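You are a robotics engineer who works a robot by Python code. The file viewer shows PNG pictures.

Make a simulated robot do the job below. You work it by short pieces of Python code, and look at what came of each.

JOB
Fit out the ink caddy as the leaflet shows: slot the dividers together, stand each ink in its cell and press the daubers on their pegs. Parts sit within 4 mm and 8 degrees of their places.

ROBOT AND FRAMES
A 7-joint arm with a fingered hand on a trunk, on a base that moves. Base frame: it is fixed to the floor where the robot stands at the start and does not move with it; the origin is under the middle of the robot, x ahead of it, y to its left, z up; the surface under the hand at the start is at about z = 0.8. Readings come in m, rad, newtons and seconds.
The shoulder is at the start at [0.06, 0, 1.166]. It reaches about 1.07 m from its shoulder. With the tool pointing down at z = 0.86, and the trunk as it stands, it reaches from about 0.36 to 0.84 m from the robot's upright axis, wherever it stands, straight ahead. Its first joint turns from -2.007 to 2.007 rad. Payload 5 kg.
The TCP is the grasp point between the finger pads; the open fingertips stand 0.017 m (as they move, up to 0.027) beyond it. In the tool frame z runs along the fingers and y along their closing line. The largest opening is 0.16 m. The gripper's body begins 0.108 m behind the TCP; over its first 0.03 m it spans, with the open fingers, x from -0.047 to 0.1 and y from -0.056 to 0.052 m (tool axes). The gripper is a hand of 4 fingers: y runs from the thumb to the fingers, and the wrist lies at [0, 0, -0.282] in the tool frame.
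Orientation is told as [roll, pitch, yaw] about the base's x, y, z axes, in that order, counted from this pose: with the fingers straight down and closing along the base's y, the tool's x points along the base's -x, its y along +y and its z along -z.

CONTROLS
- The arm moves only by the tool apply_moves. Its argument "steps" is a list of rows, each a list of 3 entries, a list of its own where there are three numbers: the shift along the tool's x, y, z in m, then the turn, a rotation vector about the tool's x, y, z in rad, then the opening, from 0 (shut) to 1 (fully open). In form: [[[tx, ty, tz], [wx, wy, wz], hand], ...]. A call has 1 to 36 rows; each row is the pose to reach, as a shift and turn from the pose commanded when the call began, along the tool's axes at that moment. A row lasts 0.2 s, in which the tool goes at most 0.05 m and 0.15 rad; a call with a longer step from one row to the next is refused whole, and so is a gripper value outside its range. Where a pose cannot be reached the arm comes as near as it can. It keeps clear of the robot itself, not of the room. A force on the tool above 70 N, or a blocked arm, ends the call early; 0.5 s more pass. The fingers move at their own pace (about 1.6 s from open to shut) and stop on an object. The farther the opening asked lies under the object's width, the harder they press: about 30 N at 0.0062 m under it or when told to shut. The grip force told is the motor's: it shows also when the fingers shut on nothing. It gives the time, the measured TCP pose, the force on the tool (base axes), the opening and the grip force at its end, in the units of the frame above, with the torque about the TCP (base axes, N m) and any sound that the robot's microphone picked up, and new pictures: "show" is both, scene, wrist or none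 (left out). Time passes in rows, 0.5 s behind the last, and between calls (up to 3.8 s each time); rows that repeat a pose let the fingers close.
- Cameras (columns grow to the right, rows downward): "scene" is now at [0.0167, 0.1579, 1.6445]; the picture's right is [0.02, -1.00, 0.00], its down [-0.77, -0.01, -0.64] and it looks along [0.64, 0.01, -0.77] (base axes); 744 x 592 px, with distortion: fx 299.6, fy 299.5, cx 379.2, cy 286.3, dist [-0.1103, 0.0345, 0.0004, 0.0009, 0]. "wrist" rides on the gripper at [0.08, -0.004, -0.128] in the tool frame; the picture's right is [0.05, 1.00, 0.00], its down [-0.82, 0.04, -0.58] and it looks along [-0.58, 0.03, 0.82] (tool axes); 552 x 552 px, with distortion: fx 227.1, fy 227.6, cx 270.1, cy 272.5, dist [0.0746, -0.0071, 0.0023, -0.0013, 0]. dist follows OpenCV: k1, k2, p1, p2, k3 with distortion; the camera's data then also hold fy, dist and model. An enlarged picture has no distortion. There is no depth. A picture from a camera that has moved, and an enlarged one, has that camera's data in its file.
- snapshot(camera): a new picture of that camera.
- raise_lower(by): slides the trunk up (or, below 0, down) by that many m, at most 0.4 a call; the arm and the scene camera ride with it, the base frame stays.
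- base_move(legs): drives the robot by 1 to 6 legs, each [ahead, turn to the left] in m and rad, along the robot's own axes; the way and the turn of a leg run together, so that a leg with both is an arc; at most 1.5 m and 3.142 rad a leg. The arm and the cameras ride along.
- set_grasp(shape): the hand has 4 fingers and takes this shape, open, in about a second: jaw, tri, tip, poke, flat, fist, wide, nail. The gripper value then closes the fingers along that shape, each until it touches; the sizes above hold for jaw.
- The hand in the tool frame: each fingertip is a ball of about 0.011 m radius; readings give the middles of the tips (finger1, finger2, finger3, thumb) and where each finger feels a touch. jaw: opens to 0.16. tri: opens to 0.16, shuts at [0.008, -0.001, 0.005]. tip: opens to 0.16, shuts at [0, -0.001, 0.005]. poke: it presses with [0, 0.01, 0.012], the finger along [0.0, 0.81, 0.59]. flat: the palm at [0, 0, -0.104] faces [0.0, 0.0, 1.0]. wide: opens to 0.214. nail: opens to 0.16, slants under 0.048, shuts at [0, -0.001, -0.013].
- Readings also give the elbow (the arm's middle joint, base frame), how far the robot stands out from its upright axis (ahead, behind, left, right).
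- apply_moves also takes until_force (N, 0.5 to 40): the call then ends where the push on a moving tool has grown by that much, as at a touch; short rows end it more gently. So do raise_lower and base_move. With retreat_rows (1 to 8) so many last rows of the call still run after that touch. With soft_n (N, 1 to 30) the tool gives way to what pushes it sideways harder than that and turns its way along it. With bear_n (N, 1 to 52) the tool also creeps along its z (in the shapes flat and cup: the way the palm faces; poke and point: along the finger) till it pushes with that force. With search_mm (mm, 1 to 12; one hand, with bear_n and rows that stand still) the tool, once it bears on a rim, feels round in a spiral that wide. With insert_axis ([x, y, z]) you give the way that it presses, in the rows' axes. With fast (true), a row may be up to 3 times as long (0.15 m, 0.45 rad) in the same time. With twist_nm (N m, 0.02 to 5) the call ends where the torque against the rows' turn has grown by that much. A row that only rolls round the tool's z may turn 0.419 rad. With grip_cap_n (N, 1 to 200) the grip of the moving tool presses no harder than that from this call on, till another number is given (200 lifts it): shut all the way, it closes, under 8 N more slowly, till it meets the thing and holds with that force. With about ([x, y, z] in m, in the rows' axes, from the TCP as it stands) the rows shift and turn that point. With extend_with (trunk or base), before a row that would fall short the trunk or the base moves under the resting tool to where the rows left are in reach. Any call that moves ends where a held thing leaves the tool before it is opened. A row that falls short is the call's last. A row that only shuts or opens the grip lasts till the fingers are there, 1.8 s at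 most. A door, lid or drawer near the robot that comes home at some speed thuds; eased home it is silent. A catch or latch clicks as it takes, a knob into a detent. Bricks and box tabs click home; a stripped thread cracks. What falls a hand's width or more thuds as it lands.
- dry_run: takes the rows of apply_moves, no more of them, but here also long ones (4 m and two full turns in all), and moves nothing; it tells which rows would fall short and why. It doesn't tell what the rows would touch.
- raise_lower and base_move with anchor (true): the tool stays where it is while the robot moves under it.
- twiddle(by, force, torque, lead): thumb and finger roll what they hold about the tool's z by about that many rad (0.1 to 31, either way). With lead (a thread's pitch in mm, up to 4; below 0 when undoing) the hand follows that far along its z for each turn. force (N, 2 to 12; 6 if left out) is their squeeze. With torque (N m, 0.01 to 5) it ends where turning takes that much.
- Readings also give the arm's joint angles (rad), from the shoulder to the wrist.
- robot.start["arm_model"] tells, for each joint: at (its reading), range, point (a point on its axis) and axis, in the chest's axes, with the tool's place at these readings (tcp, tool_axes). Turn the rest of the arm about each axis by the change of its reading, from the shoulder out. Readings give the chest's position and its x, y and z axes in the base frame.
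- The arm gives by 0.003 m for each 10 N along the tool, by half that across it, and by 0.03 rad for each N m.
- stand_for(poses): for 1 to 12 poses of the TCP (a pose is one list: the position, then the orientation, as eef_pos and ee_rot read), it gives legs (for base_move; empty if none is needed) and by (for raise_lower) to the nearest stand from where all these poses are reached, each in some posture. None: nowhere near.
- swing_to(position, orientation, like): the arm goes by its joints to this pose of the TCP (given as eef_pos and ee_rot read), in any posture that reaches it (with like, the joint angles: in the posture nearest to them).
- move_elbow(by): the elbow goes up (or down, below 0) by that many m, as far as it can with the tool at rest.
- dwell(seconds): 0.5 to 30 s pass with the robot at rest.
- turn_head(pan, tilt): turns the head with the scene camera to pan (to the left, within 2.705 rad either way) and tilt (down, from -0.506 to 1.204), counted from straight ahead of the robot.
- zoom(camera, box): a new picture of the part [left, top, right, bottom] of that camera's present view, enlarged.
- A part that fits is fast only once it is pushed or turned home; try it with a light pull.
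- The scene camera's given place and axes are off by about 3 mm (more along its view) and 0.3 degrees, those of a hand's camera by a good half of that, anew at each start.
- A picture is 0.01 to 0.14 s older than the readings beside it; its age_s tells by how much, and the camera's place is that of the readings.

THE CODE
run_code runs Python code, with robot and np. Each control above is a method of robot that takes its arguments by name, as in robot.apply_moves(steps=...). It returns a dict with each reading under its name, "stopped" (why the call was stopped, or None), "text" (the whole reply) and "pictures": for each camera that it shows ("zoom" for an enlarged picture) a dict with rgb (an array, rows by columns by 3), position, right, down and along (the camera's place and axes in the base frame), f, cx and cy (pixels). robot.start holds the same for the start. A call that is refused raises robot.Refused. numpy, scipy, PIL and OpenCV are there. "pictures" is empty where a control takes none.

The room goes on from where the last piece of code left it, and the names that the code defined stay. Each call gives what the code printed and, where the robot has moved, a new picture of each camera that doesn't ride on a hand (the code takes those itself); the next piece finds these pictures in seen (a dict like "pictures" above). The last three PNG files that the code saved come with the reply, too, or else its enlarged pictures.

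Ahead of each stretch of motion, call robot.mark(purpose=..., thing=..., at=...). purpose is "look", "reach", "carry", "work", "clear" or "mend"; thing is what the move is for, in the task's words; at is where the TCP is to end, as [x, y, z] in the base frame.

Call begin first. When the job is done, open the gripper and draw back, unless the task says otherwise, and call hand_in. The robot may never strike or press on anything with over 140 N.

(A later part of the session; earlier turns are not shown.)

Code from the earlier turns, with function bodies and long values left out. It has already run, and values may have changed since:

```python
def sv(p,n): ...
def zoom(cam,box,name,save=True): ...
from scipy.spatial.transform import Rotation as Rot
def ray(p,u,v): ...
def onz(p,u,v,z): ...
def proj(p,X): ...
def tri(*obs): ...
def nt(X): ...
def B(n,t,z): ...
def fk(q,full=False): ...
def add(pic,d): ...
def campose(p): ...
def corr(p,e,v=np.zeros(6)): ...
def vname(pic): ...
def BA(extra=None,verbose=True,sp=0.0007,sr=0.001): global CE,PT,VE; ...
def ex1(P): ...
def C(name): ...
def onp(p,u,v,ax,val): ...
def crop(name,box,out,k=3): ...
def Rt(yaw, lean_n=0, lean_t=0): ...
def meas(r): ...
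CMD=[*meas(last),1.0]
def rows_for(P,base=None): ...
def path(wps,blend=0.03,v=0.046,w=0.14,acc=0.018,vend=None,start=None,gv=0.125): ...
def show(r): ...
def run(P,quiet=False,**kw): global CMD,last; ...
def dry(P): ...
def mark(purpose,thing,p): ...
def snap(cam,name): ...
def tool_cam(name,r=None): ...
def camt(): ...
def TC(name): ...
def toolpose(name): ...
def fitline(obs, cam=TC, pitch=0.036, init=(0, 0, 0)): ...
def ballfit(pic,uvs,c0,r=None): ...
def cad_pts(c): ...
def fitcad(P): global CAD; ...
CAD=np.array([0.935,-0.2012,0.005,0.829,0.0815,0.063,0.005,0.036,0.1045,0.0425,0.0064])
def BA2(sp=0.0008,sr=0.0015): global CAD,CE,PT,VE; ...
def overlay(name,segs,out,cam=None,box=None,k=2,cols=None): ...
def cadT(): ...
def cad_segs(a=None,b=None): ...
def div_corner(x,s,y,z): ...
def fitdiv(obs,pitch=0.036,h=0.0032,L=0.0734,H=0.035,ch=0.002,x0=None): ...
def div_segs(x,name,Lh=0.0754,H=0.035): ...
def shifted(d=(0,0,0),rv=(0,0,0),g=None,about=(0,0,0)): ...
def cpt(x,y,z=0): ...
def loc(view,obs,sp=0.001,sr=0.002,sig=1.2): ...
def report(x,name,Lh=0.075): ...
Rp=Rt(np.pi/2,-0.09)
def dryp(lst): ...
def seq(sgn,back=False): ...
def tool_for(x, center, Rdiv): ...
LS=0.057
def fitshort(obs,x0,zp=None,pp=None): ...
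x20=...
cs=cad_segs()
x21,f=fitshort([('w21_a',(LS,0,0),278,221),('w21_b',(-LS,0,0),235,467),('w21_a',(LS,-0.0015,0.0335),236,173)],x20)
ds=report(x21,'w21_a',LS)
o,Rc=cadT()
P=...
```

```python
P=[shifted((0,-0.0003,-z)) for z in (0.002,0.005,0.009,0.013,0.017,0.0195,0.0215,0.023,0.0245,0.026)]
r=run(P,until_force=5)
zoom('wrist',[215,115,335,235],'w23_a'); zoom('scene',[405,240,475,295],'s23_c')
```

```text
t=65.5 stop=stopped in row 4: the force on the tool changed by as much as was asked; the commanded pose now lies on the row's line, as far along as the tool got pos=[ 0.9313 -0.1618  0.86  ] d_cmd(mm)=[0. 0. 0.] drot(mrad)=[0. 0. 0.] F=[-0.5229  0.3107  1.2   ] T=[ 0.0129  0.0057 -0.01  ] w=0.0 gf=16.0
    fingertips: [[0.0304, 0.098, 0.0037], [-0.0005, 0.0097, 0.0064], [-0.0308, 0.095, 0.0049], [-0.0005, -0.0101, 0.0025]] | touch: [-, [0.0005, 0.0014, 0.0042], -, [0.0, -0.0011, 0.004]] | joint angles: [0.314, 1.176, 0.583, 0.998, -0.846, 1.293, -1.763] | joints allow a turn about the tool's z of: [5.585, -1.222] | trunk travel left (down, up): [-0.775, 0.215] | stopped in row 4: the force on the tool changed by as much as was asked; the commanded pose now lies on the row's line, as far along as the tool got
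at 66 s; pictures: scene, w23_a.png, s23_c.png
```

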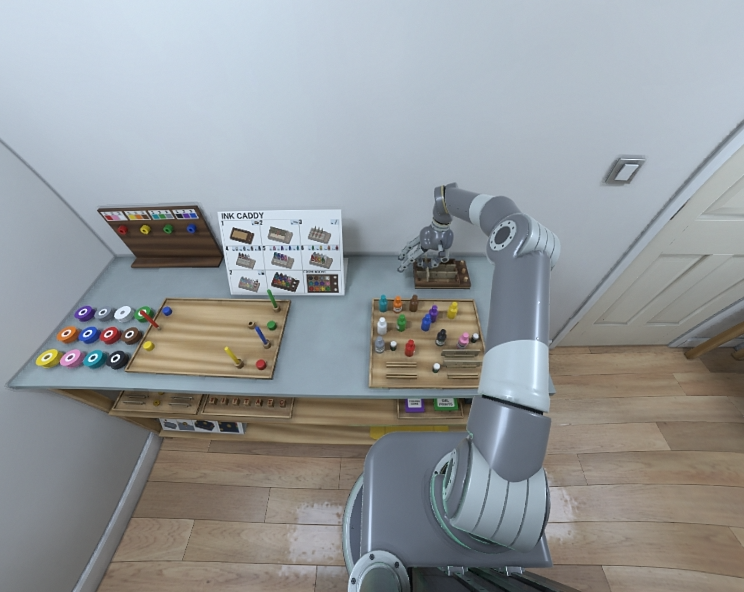

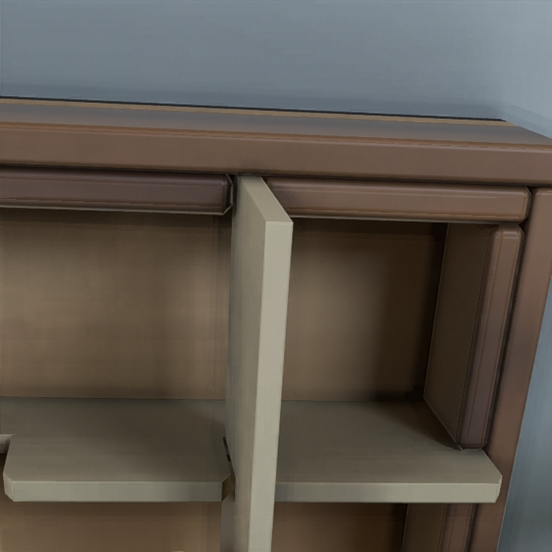

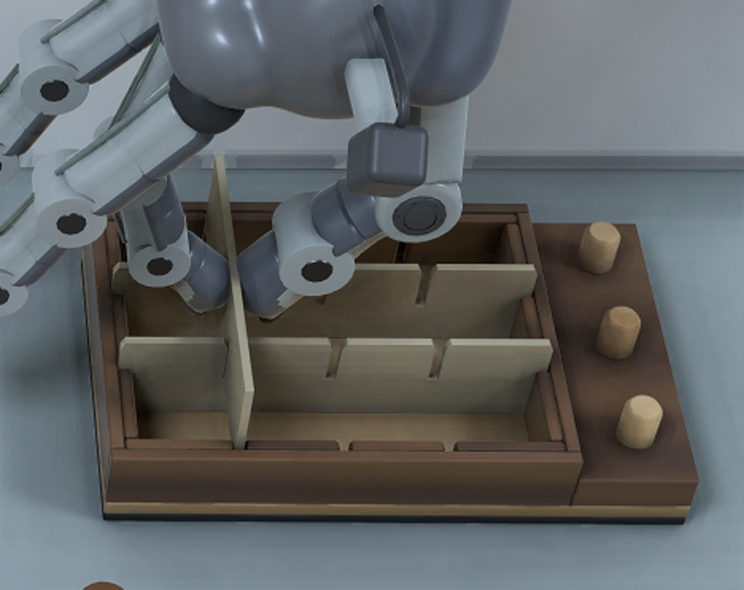

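```python
zoom('wrist',[235,185,295,245],'w23_x'); zoom('wrist',[235,270,295,330],'w23_y'); zoom('scene',[415,255,445,285],'s23_x')
```

```text
at 66 s; pictures: w23_x.png, w23_y.png, s23_x.png
```

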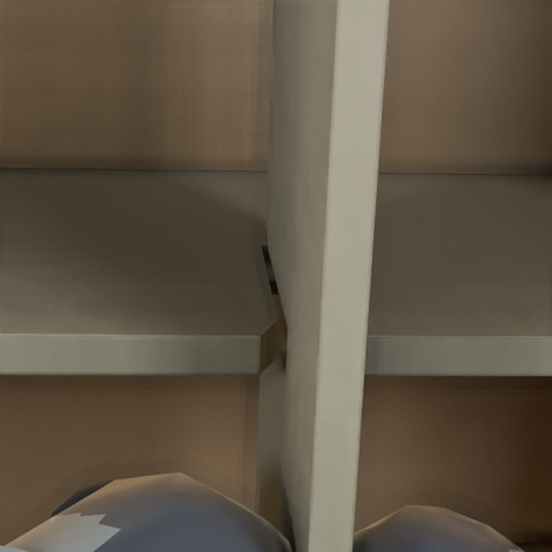

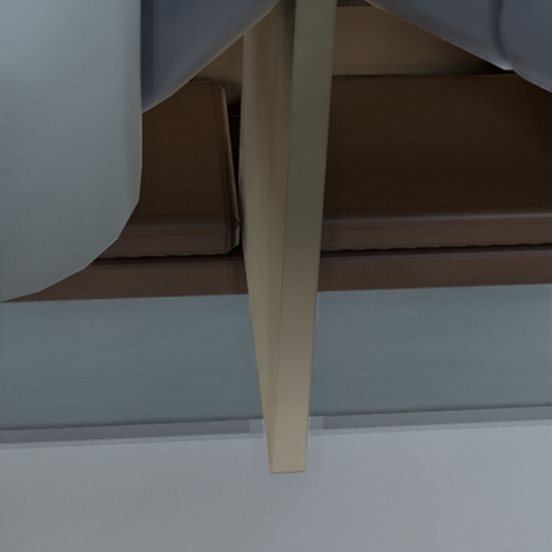

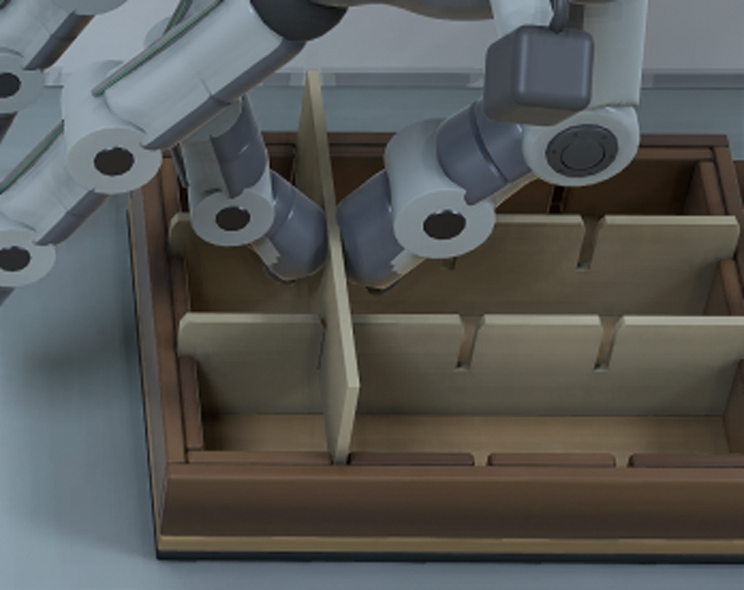

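```python
P=[shifted((0,-0.0005,0))]+[shifted((0,-0.0005,-z)) for z in (0.001,0.002,0.003,0.0045,0.007,0.010,0.013,0.015,0.017,0.0185,0.020)]
r=run(P,until_force=8)
zoom('wrist',[215,115,335,235],'w24_a'); zoom('scene',[405,240,475,295],'s24_c')
```

```text
t=68.2 stop=None pos=[ 0.9302 -0.1612  0.8442] d_cmd(mm)=[-1.0821  1.0283  4.2   ] drot(mrad)=[-0.984 -4.004  0.002] F=[ 2.7857 -0.0107  3.9   ] T=[-0.015   0.0166  0.02  ] w=0.0 gf=16.2
    fingertips: [[0.0304, 0.098, 0.0037], [-0.0005, 0.0097, 0.0064], [-0.0308, 0.095, 0.0049], [-0.0005, -0.0101, 0.0025]] | touch: [-, [0.0003, 0.002, 0.0048], -, [0.0006, -0.0006, 0.0039]] | joint angles: [0.312, 1.201, 0.578, 0.998, -0.845, 1.262, -1.751] | joints allow a turn about the tool's z of: [5.585, -1.222] | trunk travel left (down, up): [-0.775, 0.215]
at 68 s; pictures: scene, w24_a.png, s24_c.png
```

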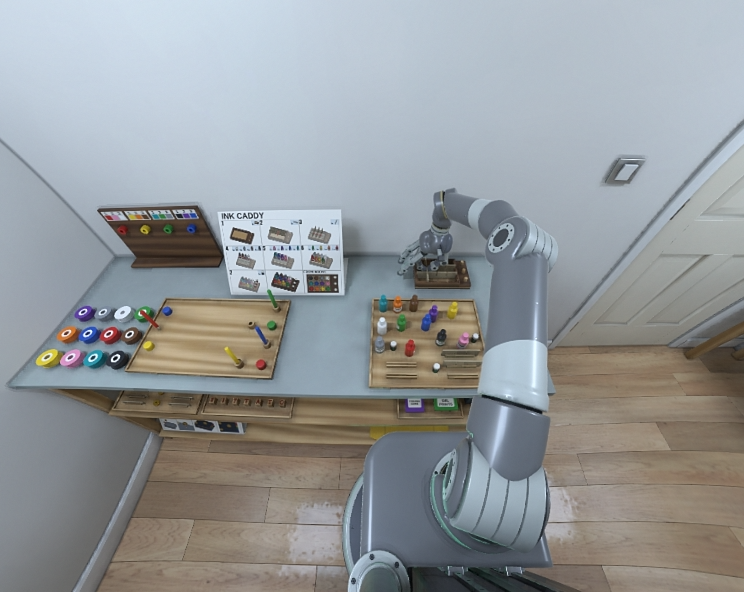

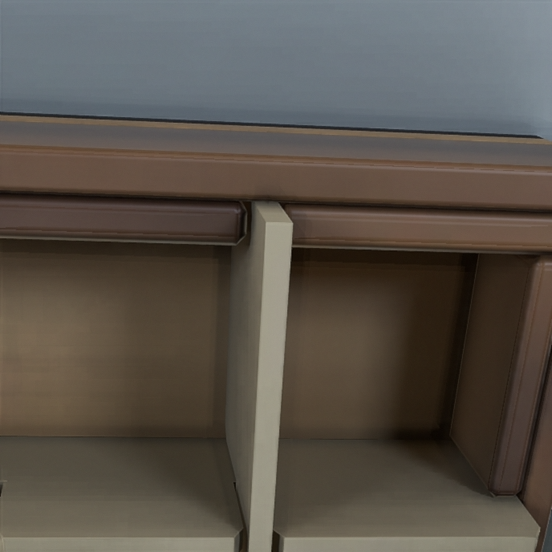

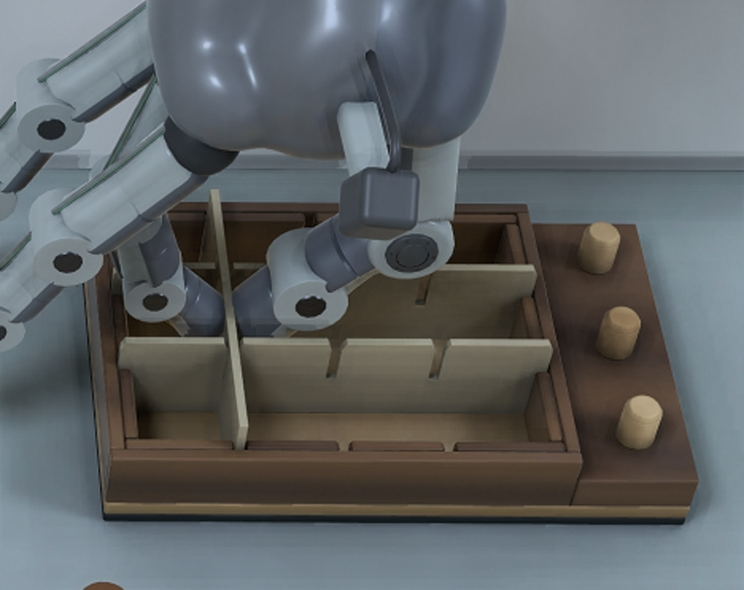

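```python
p0=CMD[0].copy(); Rn=CMD[1].copy()
S2=(PT['S2l']+PT['S2r'])/2; h=S2+[0,0,0.028]
mark('clear','short divider',p0+[0,0,0.03])
P=[(p0+[0,0,0.002],Rn,0.06)]; st=list(P[0])
P+=path([(p0+[0,0,0.025],Rn,0.06,0.018),(p0+[-0.01,0,0.11],Rn,0.06),(h+[0.02,0,0.085],Rp,0.06),(h,Rp,0.06,0.03)],start=st,blend=0.028,w=0.145)
mark('reach','short divider',h)
print(len(P)); r=run(P)
zoom('wrist',[205,105,335,235],'w25_a'); zoom('wrist',[205,205,325,325],'w25_b'); zoom('scene',[405,245,480,300],'s25_c')
```

```text
20
t=72.7 stop=None pos=[ 0.5604 -0.2367  0.8702] d_cmd(mm)=[-0.8403  1.7775 -0.1976] drot(mrad)=[-2.0028 -1.9972 -2.7943] F=[ 0.0569 -0.1295  0.3   ] T=[-0.0052 -0.0409  0.03  ] w=0.0103 gf=0.1
    fingertips: [[0.0297, 0.1257, -0.015], [-0.0001, 0.0151, 0.0055], [-0.03, 0.1232, -0.0132], [0.0006, -0.0173, 0.0036]] | joint angles: [1.03, 0.658, 0.915, 2.323, -1.11, 0.806, -2.766] | joints allow a turn about the tool's z of: [6.283, -0.349] | trunk travel left (down, up): [-0.775, 0.215]
at 73 s; pictures: scene, w25_a.png, w25_b.png, s25_c.png
```

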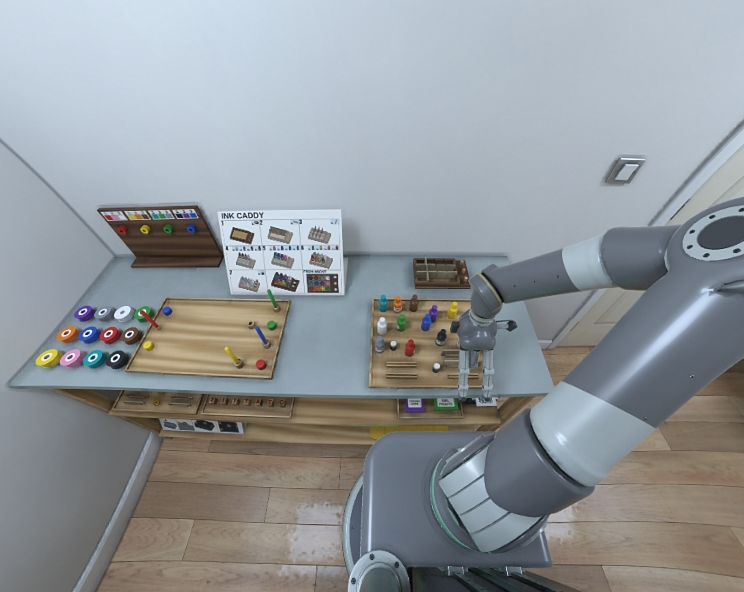

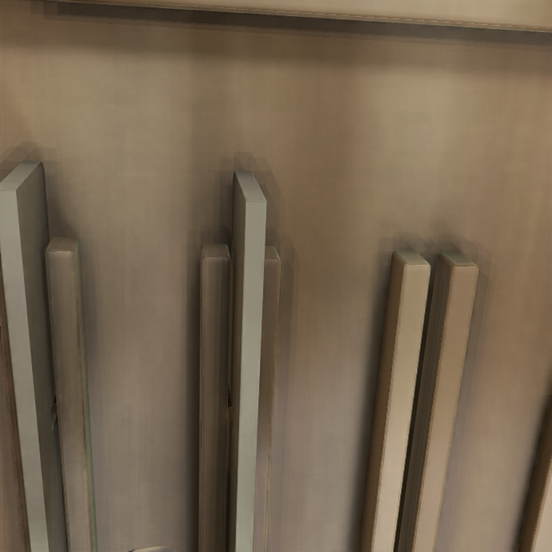

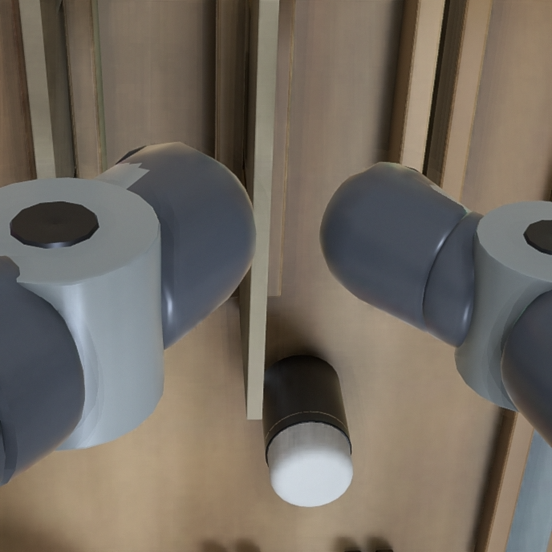

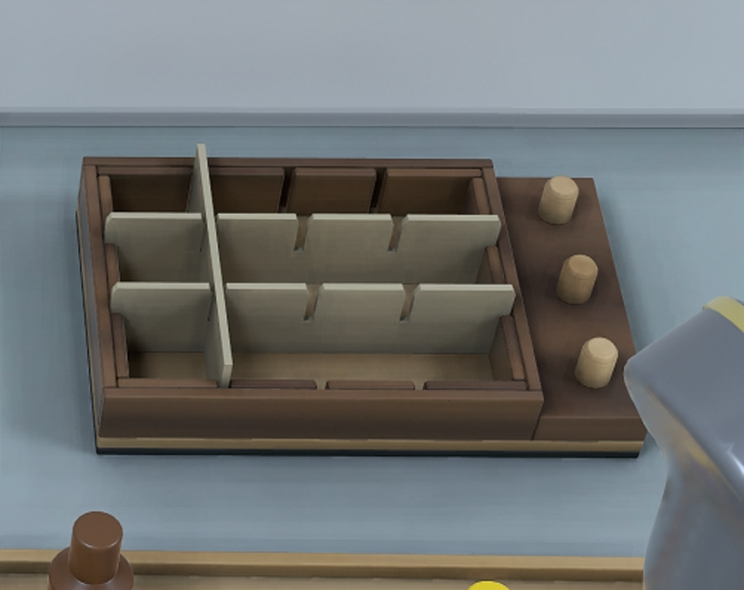

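```python
loc('w25',[('w25_a','S2r',256,202),('w25_a','S3r',7,190),('w25_b','S2l',255,419)])
tp,tR=toolpose('w25_a'); d=S2-tp; print('tool',tp,Rot.from_matrix(tR@CMD[1].T).as_rotvec(),'rel',d)
g=shifted((d[0]-0.0007,d[1],d[2]-0.001))
mark('reach','short divider',g[0])
P=path([(g[0]+[0,0,0.018],g[1],0.06),(g[0],g[1],0.06,0.008)],blend=0.006,v=0.010)
r=run(P,until_force=4)
r=run([(CMD[0],CMD[1],0.0)],grip_cap_n=16)
zoom('wrist',[215,115,335,235],'w26_a'); zoom('wrist',[215,220,335,340],'w26_b')
```

```text
view corr [ 0.4827 -0.9188 -0.5229 -0.9128 -0.4216  0.251 ] res [ 0.2283 -0.8407 -0.1577  0.7947 -0.2255 -0.2595]
tool [ 0.5587 -0.2376  0.8701] [ 0.0015 -0.0013 -0.0013] rel [ 0.0026 -0.0009 -0.0277]
t=74.2 stop=None pos=[ 0.5601 -0.239   0.8404] d_cmd(mm)=[-3.0728  0.3446 -1.3405] drot(mrad)=[-0.0028 -2.     -2.7963] F=[-0.8699 -0.3054  1.6   ] T=[-0.0331 -0.03   -0.02  ] w=0.01 gf=0.1
    fingertips: [[0.0297, 0.1257, -0.015], [-0.0001, 0.0151, 0.0055], [-0.03, 0.1232, -0.0132], [0.0006, -0.0173, 0.0036]] | touch: [-, -, -, [0.0006, -0.0361, -0.0048]] | joint angles: [0.967, 0.716, 0.829, 2.313, -1.183, 0.752, -2.688] | joints allow a turn about the tool's z of: [6.283, -0.349] | trunk travel left (down, up): [-0.775, 0.215]
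t=75.5 stop=None pos=[ 0.5604 -0.2392  0.8403] d_cmd(mm)=[-2.7     0.1996 -1.4405] drot(mrad)=[-2.0028 -1.9972 -2.7943] F=[ 0.5074 -0.6266 -0.1   ] T=[0.   0.   0.02] w=0.0006 gf=15.9
    mean force: [-0.15, -0.12, 0.39] | fingertips: [[0.0302, 0.1118, -0.0049], [-0.0001, 0.0089, 0.0063], [-0.0293, 0.111, -0.0045], [-0.0004, -0.012, 0.0028]] | touch: [-, [-0.0001, 0.0003, 0.0046], -, [-0.0001, -0.0021, 0.0042]] | joint angles: [0.967, 0.716, 0.829, 2.313, -1.183, 0.754, -2.688] | joints allow a turn about the tool's z of: [6.283, -0.349] | trunk travel left (down, up): [-0.775, 0.215]
at 76 s; pictures: scene, w26_a.png, w26_b.png
```

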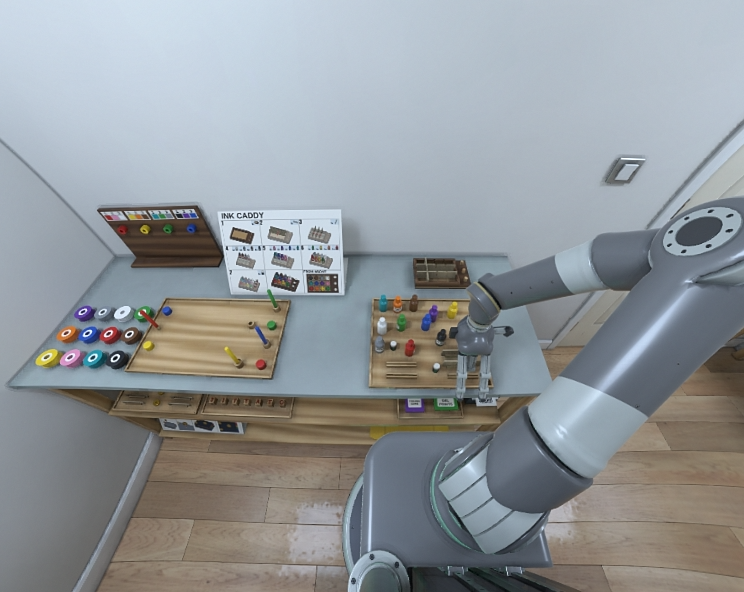

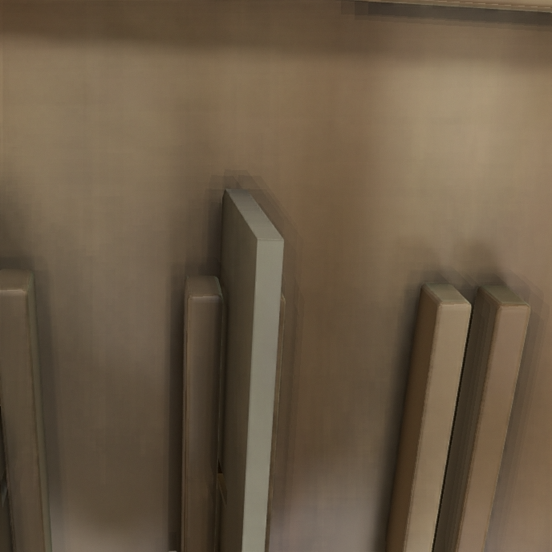

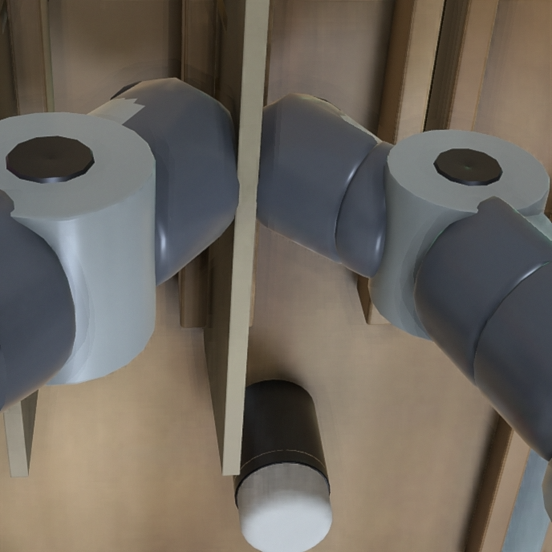

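```python
x26,f=fitshort([('w26_a',(LS,0,0),270,239.5),('w26_b',(-LS,0,0),231,475),('w26_a',(LS,-0.0015,0.0335),225,190)],np.array([0,0,-0.0018,0.1,0,0])); print(x26,f)
o,Rc=cadT()
h,Rh=tool_for(x26,cpt(0,0.0,0.0165),Rc@Rt(0)); print(h,Rot.from_matrix(Rh@Rt(0).T).as_rotvec())
p0=CMD[0].copy(); R1=CMD[1].copy()
mark('carry','short divider',h-[0,0,0.04])
P=path([(p0+[0,0,0.025],R1,0,0.014),(p0+[0.0,0,0.11],R1,0),((0.86,-0.2,0.95),Rh,0),(h+[0,0,0.035],Rh,0),(h,Rh,0,0.02)],blend=0.025,w=0.145)
print(len(P)); r=run(P)
zoom('wrist',[215,115,335,235],'w27_a'); zoom('wrist',[215,220,335,340],'w27_b'); zoom('wrist',[50,105,210,300],'w27_c')
zoom('wrist',[300,115,420,235],'w27_d',save=False)
```

```text
[-0.0016 -0.0002 -0.0017  0.1273 -0.0065  0.0003] [-0.0517  0.2204  0.0125  0.0717  0.0536 -0.3011  0.1688 -0.646   0.5462]
[ 0.9273 -0.1969  0.8843] [0.1273 0.0069 0.0071]
20
t=79.9 stop=None pos=[ 0.925  -0.1953  0.8837] d_cmd(mm)=[-2.2133  1.6095 -0.5609] drot(mrad)=[ 3.6744  1.6021 -0.5894] F=[0.4971 0.4504 0.    ] T=[ 0.0228 -0.0518 -0.02  ] w=0.0 gf=16.1
    fingertips: [[0.0302, 0.0947, 0.0039], [-0.0001, 0.0089, 0.0063], [-0.03, 0.0955, 0.0033], [-0.0004, -0.012, 0.0028]] | touch: [-, [0.0005, 0.0003, 0.0052], -, [-0.0004, -0.0024, 0.0046]] | joint angles: [0.386, 1.148, 0.613, 1.005, -0.848, 1.346, -1.845] | joints allow a turn about the tool's z of: [5.76, -1.222] | trunk travel left (down, up): [-0.775, 0.215]
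at 80 s; pictures: scene, w27_a.png, w27_b.png, w27_c.png
```

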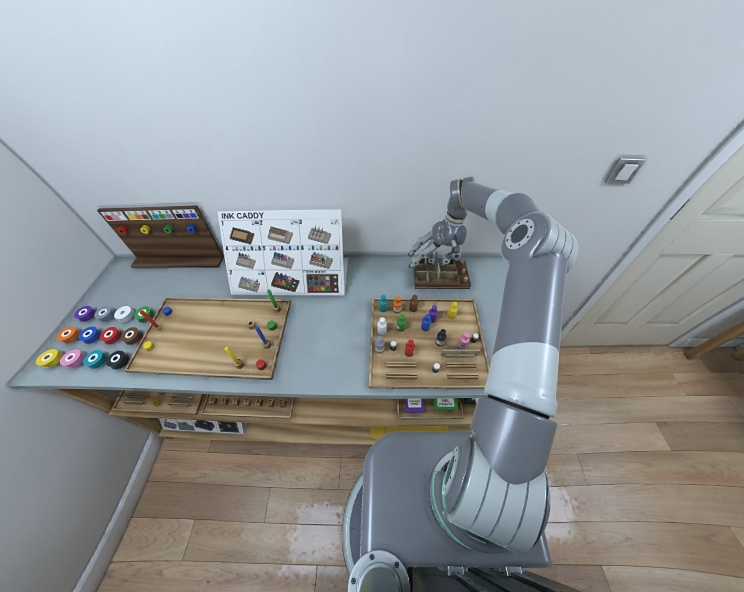

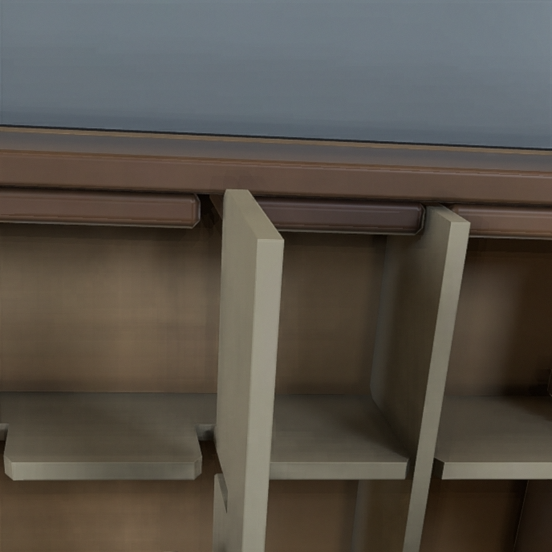

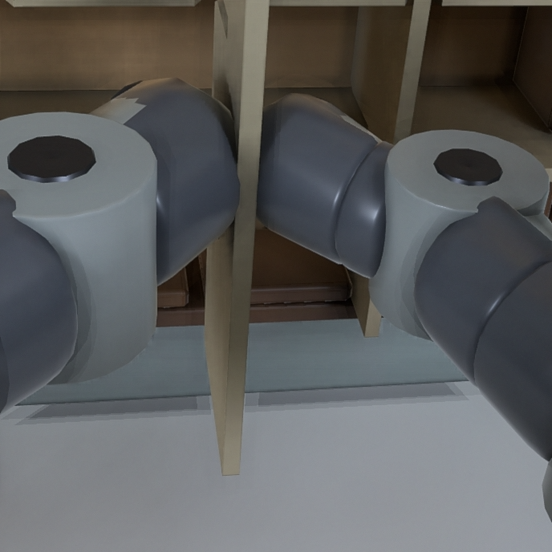

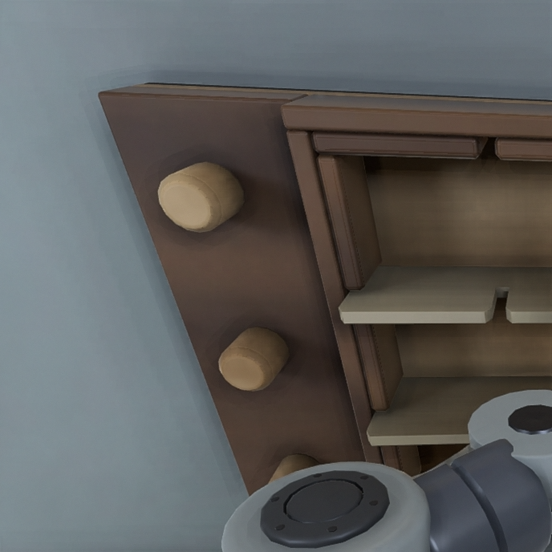

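```python
bb=CAD[5]-CAD[6]
loc('w27',[('w27_c','cFR',281,105),('w27_c','pF',182,203),('w27_c','pM',240,372),('w27_a',cpt(-bb,-0.002),199,193),('w27_a',cpt(-bb,0.0339),425,203)])
x27,f=fitshort([('w27_a',(LS,0,0),270,239),('w27_b',(-LS,0,0),231,474),('w27_a',(LS,-0.0015,0.0335),225,190)],x26); print(x27,f)
ds=report(x27,'w27_a',LS)
overlay('w27_a',cs+ds,'a.png',cols=[(0,255,0)]*len(cs)+[(255,0,0)]*2)
print('long slot edges',[ (onz(C('w27_a'),*uv,0.8455)-o)@Rc*1000 for uv in [(194,462),(194,479),(11,462),(11,479),(406,462),(443,463),(460,222)]])
```

```text
view corr [-0.6429  0.7953 -0.0886  1.1968  0.9262  0.0528] res [-1.7284  0.6595  0.83   -0.4927  0.2902 -1.2617 -0.0264  1.2411  0.6893 -0.784 ]
[-0.0016 -0.0002 -0.0015  0.1279 -0.0078  0.0005] [-0.0158  0.1547  0.0118  0.2674  0.01   -0.3182  0.5293 -0.1326  0.0124]
[[-60.1879   1.3171  51.8395]
 [-60.243    1.4028  16.8397]
 [ 53.7569   1.4834  16.6604]
 [ 53.812    1.3977  51.6602]]
long slot edges [array([-18.3668,  -2.9662,  11.0714]), array([-15.407 ,  -2.91  ,  11.0714]), array([-18.3521, -32.5916,  11.0714]), array([-15.4612, -32.8175,  11.0714]), array([-18.3847,  33.1553,  11.0714]), array([-18.2097,  39.6975,  11.0714]), array([-55.9636,  36.3455,  11.0714])]
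at 80 s; pictures: a.png
```

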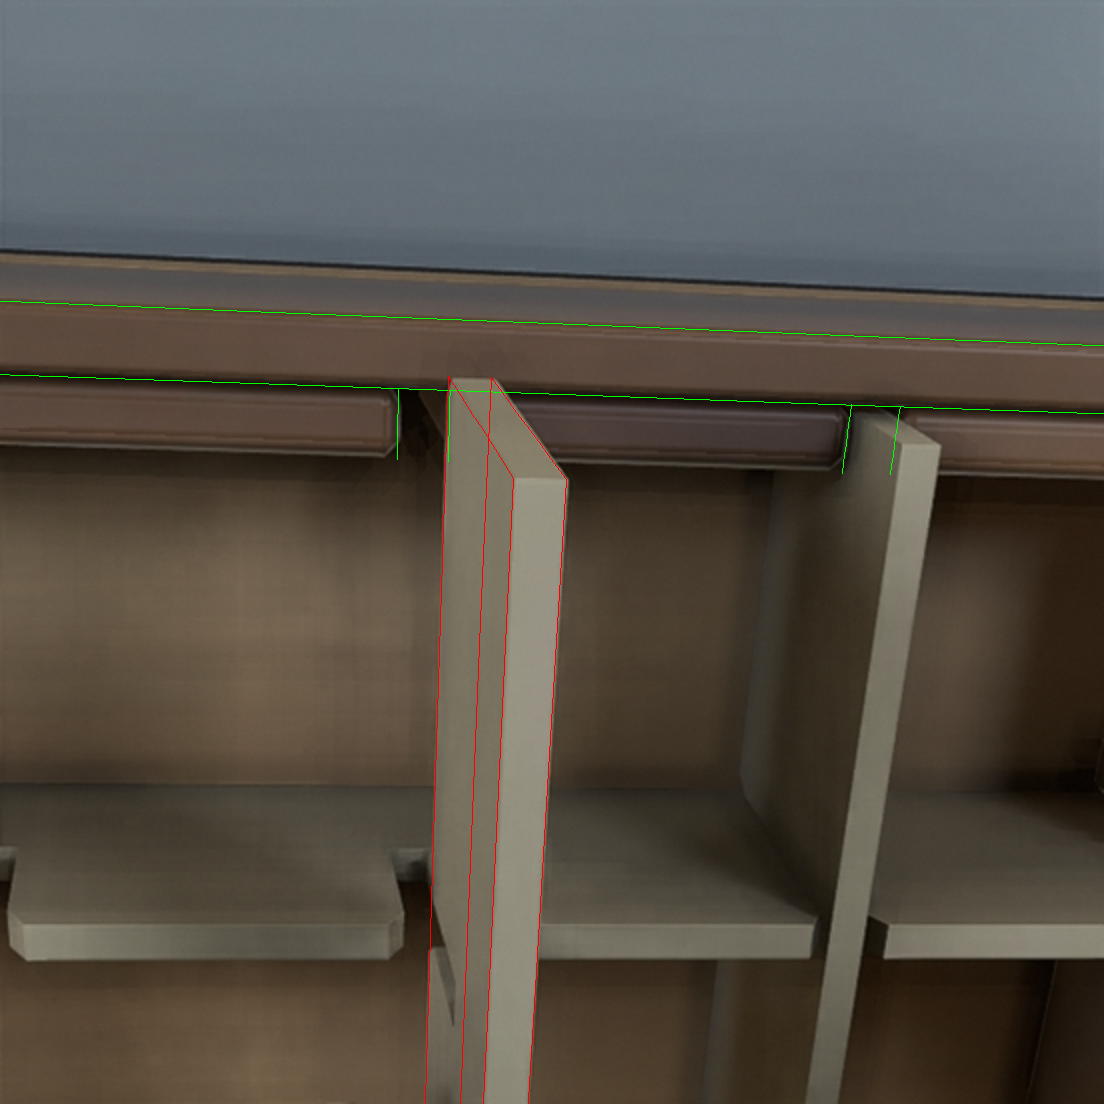

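```python
mark('work','short divider',CMD[0]+[0.0036,-0.0016,-0.041])
P=[shifted((0.0036*u,-0.0016*u,-z)) for u,z in ((0.5,0.0005),(0.9,0.0015),(1,0.0035),(1,0.006),(1,0.009),(1,0.012),(1,0.015),(1,0.018),(1,0.021),(1,0.023),(1,0.0245),(1,0.026),(1,0.028),(1,0.031),(1,0.035),(1,0.038),(1,0.040),(1,0.0415),(1,0.043))]
r=run(P,until_force=6)
zoom('wrist',[215,115,335,235],'w28_a'); zoom('scene',[405,240,475,295],'s28_c')
```

```text
t=83.9 stop=None pos=[ 0.9295 -0.1979  0.8434] d_cmd(mm)=[-1.3503  0.6149  2.1391] drot(mrad)=[ 3.689  -0.3979 -0.5857] F=[-0.2278  0.5178  4.2   ] T=[ 0.028  -0.0109  0.01  ] w=0.0 gf=15.8
    fingertips: [[0.0302, 0.0947, 0.0039], [-0.0001, 0.0089, 0.0063], [-0.03, 0.0955, 0.0033], [0.0003, -0.0119, 0.0029]] | touch: [-, [-0.0001, 0.0003, 0.0054], -, [0.0001, -0.0016, 0.0039]] | joint angles: [0.372, 1.22, 0.597, 0.965, -0.845, 1.299, -1.84] | joints allow a turn about the tool's z of: [5.585, -1.222] | trunk travel left (down, up): [-0.775, 0.215]
at 84 s; pictures: scene, w28_a.png, s28_c.png
```

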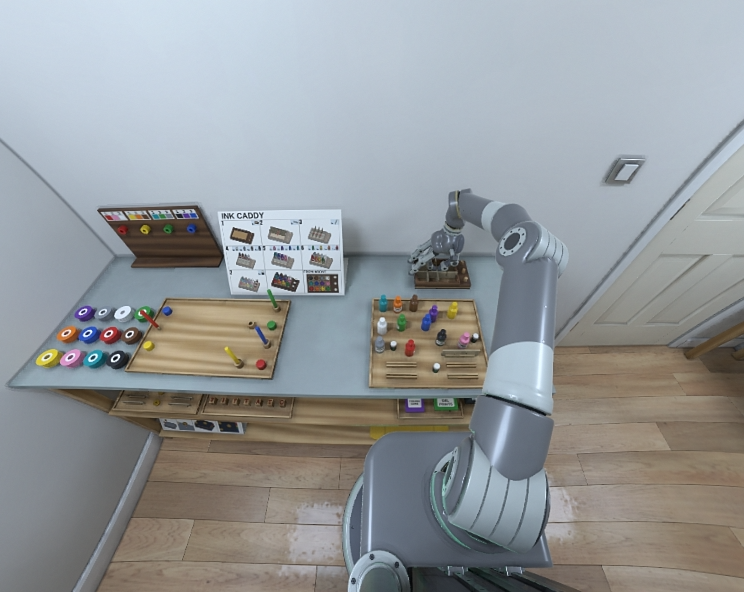

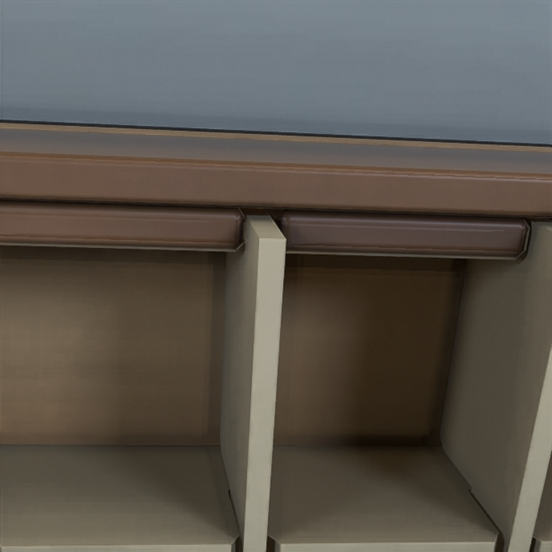

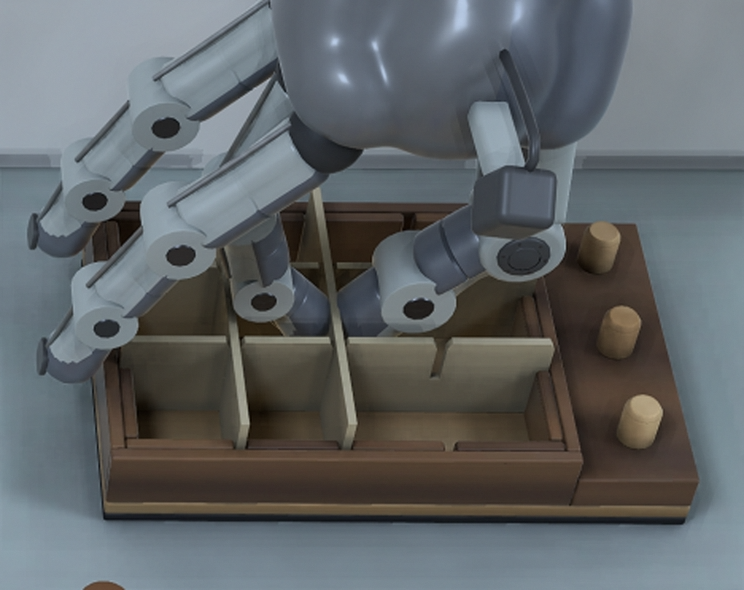

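```python
p0=CMD[0].copy(); Rn=CMD[1].copy()
S3=(PT['S3l']+PT['S3r'])/2; G3=np.array([S3[0],(PT['pink'][1]+PT['black'][1])/2,S3[2]]); print(S3,G3)
h=G3+[0.001,-0.001,0.032]
P=[(p0+[0,0,0.002],Rn,0.06)]; st=list(P[0])
P+=path([(p0+[0,0,0.025],Rn,0.06,0.018),(p0+[-0.01,0,0.11],Rn,0.06),(h+[0.008,0,0.08],Rp,0.06),(h,Rp,0.06,0.025)],start=st,blend=0.025,w=0.145)
mark('reach','short divider',h)
print(len(P)); r=run(P)
snap('wrist','w29_full'); zoom('wrist',[150,85,310,245],'w29_a'); zoom('wrist',[205,205,325,325],'w29_b')
```

```text
[ 0.5962 -0.2386  0.8424] [ 0.5962 -0.2162  0.8424]
20
t=88.3 stop=None pos=[ 0.5946 -0.2136  0.8761] d_cmd(mm)=[-2.5509  3.5932  1.7211] drot(mrad)=[ 1.9962 -2.0038 -3.7983] F=[-0.0725 -0.1864 -0.1   ] T=[-0.0295 -0.0207 -0.02  ] w=0.0108 gf=0.1
    fingertips: [[0.0294, 0.1258, -0.0144], [-0.0003, 0.0148, 0.0063], [-0.0298, 0.1256, -0.0151], [-0.0003, -0.0172, 0.0043]] | joint angles: [0.929, 0.684, 0.902, 2.234, -1.073, 0.859, -2.77] | joints allow a turn about the tool's z of: [6.283, -0.349] | trunk travel left (down, up): [-0.775, 0.215]
at 88 s; pictures: scene, w29_full.png, w29_a.png, w29_b.png
```

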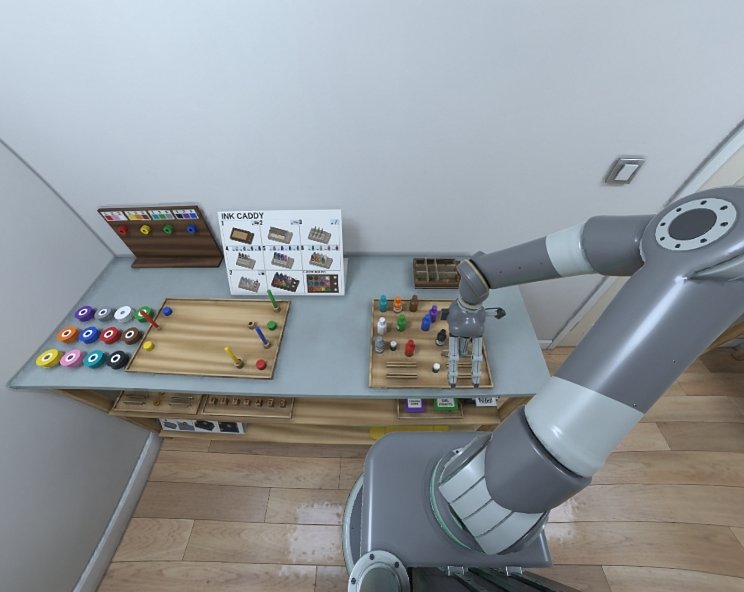

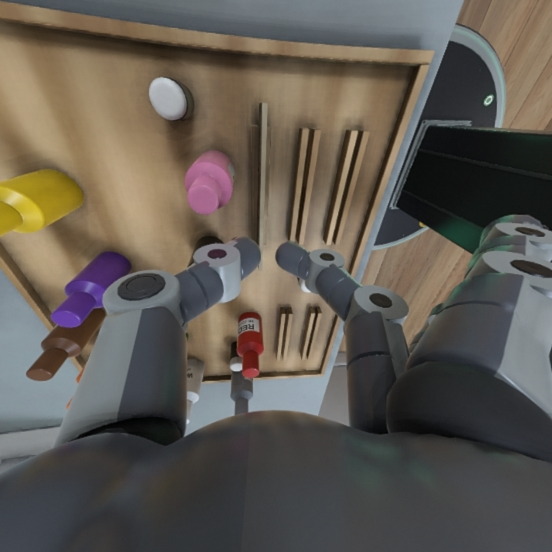

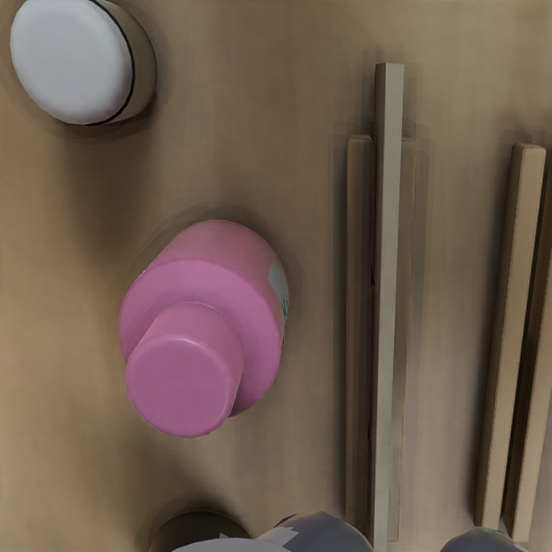

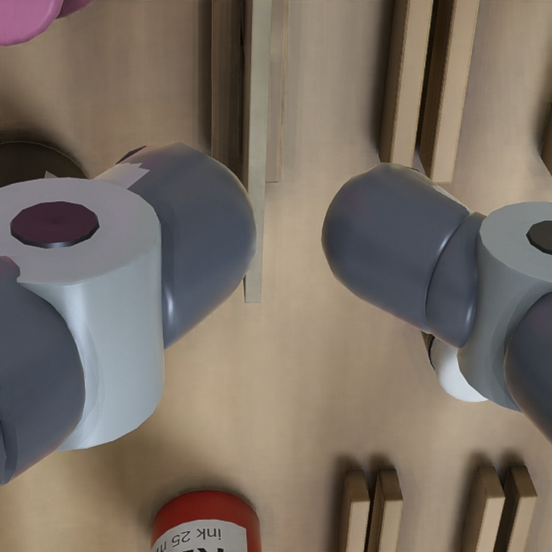

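```python
loc('w29',[('w29_a','S3r',394,64),('w29_b','S3l',253,302),('w29_a','pink',178,388)])
tp,tR=toolpose('w29_a'); d=G3-tp; print('tool',tp,Rot.from_matrix(tR@CMD[1].T).as_rotvec(),'rel',d)
g=shifted((d[0]-0.0003,d[1],d[2]+0.0005))
mark('reach','short divider',g[0])
P=path([(g[0]+[0,0,0.025],g[1],0.06),(g[0],g[1],0.06,0.008)],blend=0.004,v=0.008)
r=run(P,until_force=3)
if not r['stopped']: r=run([(CMD[0],CMD[1],0.0)],grip_cap_n=18)
zoom('wrist',[165,60,325,220],'w30_a'); zoom('wrist',[215,220,335,340],'w30_b')
```

```text
view corr [-1.7602  1.7161  1.9224 -6.517  -4.0183  3.5119] res [-2.1381 -6.4009 -4.5851 -3.1773  6.3825  9.4579]
tool [ 0.5921 -0.2133  0.8762] [-0.0043 -0.0037  0.0022] rel [ 0.004  -0.0029 -0.0338]
t=90.1 stop=None pos=[ 0.6001 -0.2202  0.8407] d_cmd(mm)=[-0.8106 -0.1539 -0.3489] drot(mrad)=[ 1.9962 -2.0038 -3.7983] F=[-0.2796  0.1088  0.1   ] T=[0.0166 0.015  0.02  ] w=0.0108 gf=0.1
    fingertips: [[0.0294, 0.1258, -0.0144], [-0.0003, 0.0148, 0.0063], [-0.0298, 0.1256, -0.0151], [-0.0003, -0.0172, 0.0043]] | joint angles: [0.866, 0.759, 0.813, 2.208, -1.145, 0.805, -2.705] | joints allow a turn about the tool's z of: [6.283, -0.349] | trunk travel left (down, up): [-0.775, 0.215]
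t=91.2 stop=None pos=[ 0.5994 -0.2205  0.8407] d_cmd(mm)=[-1.4578 -0.4386 -0.3489] drot(mrad)=[ 1.9962 -2.0038 -3.7983] F=[-1.3928  0.0053  0.4   ] T=[-0.0057  0.0129 -0.01  ] w=0.0008 gf=17.8
    mean force: [-0.24, -0.11, 0.22] | fingertips: [[0.0301, 0.1189, -0.0097], [0.0002, 0.0104, 0.0062], [-0.0301, 0.1198, -0.0095], [-0.0006, -0.0104, 0.0035]] | touch: [-, [0.0003, 0.0016, 0.0052], -, [-0.0001, -0.0019, 0.0036]] | joint angles: [0.866, 0.759, 0.813, 2.21, -1.145, 0.803, -2.704] | joints allow a turn about the tool's z of: [6.283, -0.349] | trunk travel left (down, up): [-0.775, 0.215]
at 91 s; pictures: scene, w30_a.png, w30_b.png
```

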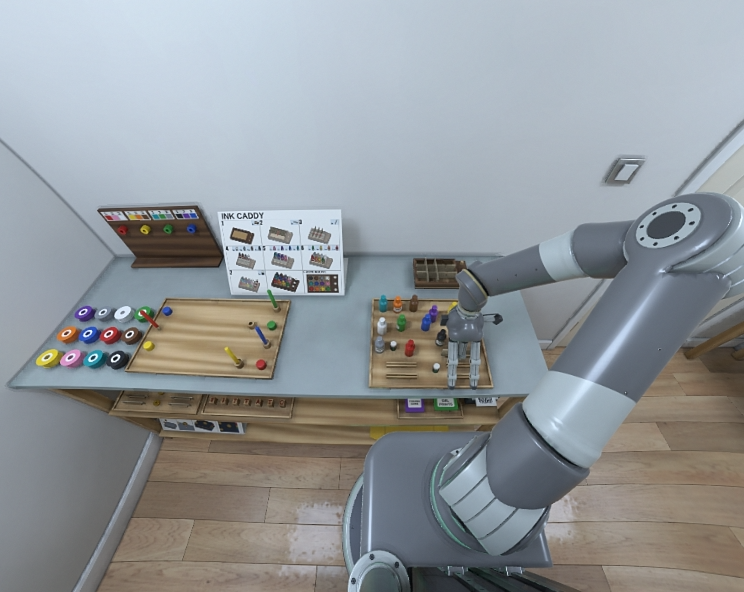

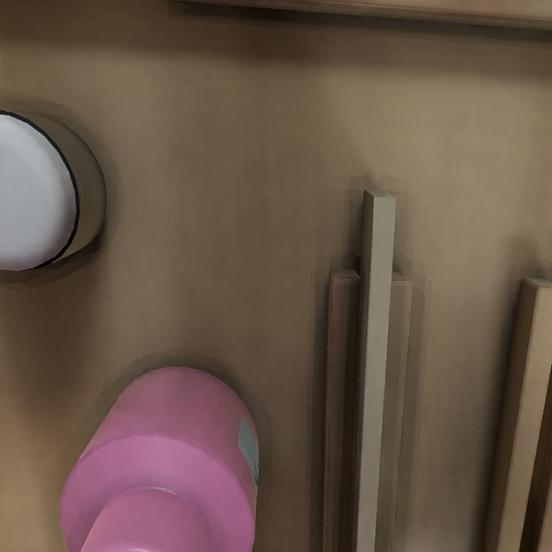

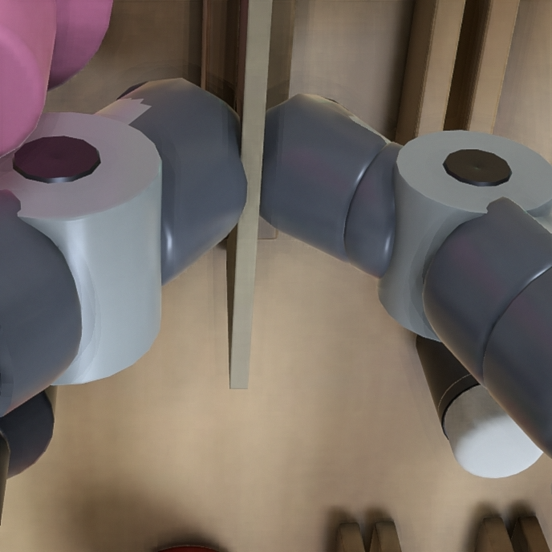

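```python
x30,f=fitshort([('w30_a',(LS,0,0),385,196),('w30_b',(-LS,0,0),239.5,388),('w30_a',(LS,-0.0015,0.0335),364,190)],np.array([0.02,0,-0.0012,0.08,0,0])); print(x30,f)
o,Rc=cadT()
h,Rh=tool_for(x30,cpt(0,-0.036,0.0165),Rc@Rt(0)); h=h+[0.001,-0.0015,0]; print(h,Rot.from_matrix(Rh@Rt(0).T).as_rotvec())
p0=CMD[0].copy(); R1=CMD[1].copy()
mark('carry','short divider',h-[0,0,0.024])
P=path([(p0+[0,0,0.03],R1,0,0.014),(p0+[0.0,0,0.115],R1,0),((0.88,-0.23,0.95),Rh,0),(h+[0,0,0.035],Rh,0),(h,Rh,0,0.02)],blend=0.022,w=0.145)
print(len(P)); r=run(P)
zoom('wrist',[215,75,335,235],'w31_a'); zoom('wrist',[215,220,335,340],'w31_b'); zoom('wrist',[90,70,250,265],'w31_c')
```

```text
[ 0.0186  0.0003 -0.0012  0.0363 -0.0078 -0.0021] [ 0.0505  0.2507  0.0071 -0.0237 -0.0708 -0.2985 -0.0385 -0.7757 -0.8747]
[ 0.9487 -0.2349  0.8846] [0.0362 0.0079 0.0048]
20
t=95.7 stop=None pos=[ 0.9478 -0.2358  0.8871] d_cmd(mm)=[-0.8443 -0.8462  2.5453] drot(mrad)=[ 2.764  -4.7811 -0.9124] F=[-0.6886  0.1606  0.3   ] T=[ 0.015  -0.0166 -0.01  ] w=0.0009 gf=18.3
    fingertips: [[0.0301, 0.0952, 0.0044], [0.0002, 0.0088, 0.006], [-0.0301, 0.1007, 0.0024], [-0.0001, -0.01, 0.0035]] | touch: [-, [-0.0003, 0.0019, 0.0045], -, [0.0002, -0.0007, 0.004]] | joint angles: [0.33, 1.201, 0.541, 0.838, -0.909, 1.435, -1.911] | joints allow a turn about the tool's z of: [5.411, -1.047] | trunk travel left (down, up): [-0.775, 0.215]
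at 96 s; pictures: scene, w31_a.png, w31_b.png, w31_c.png
```

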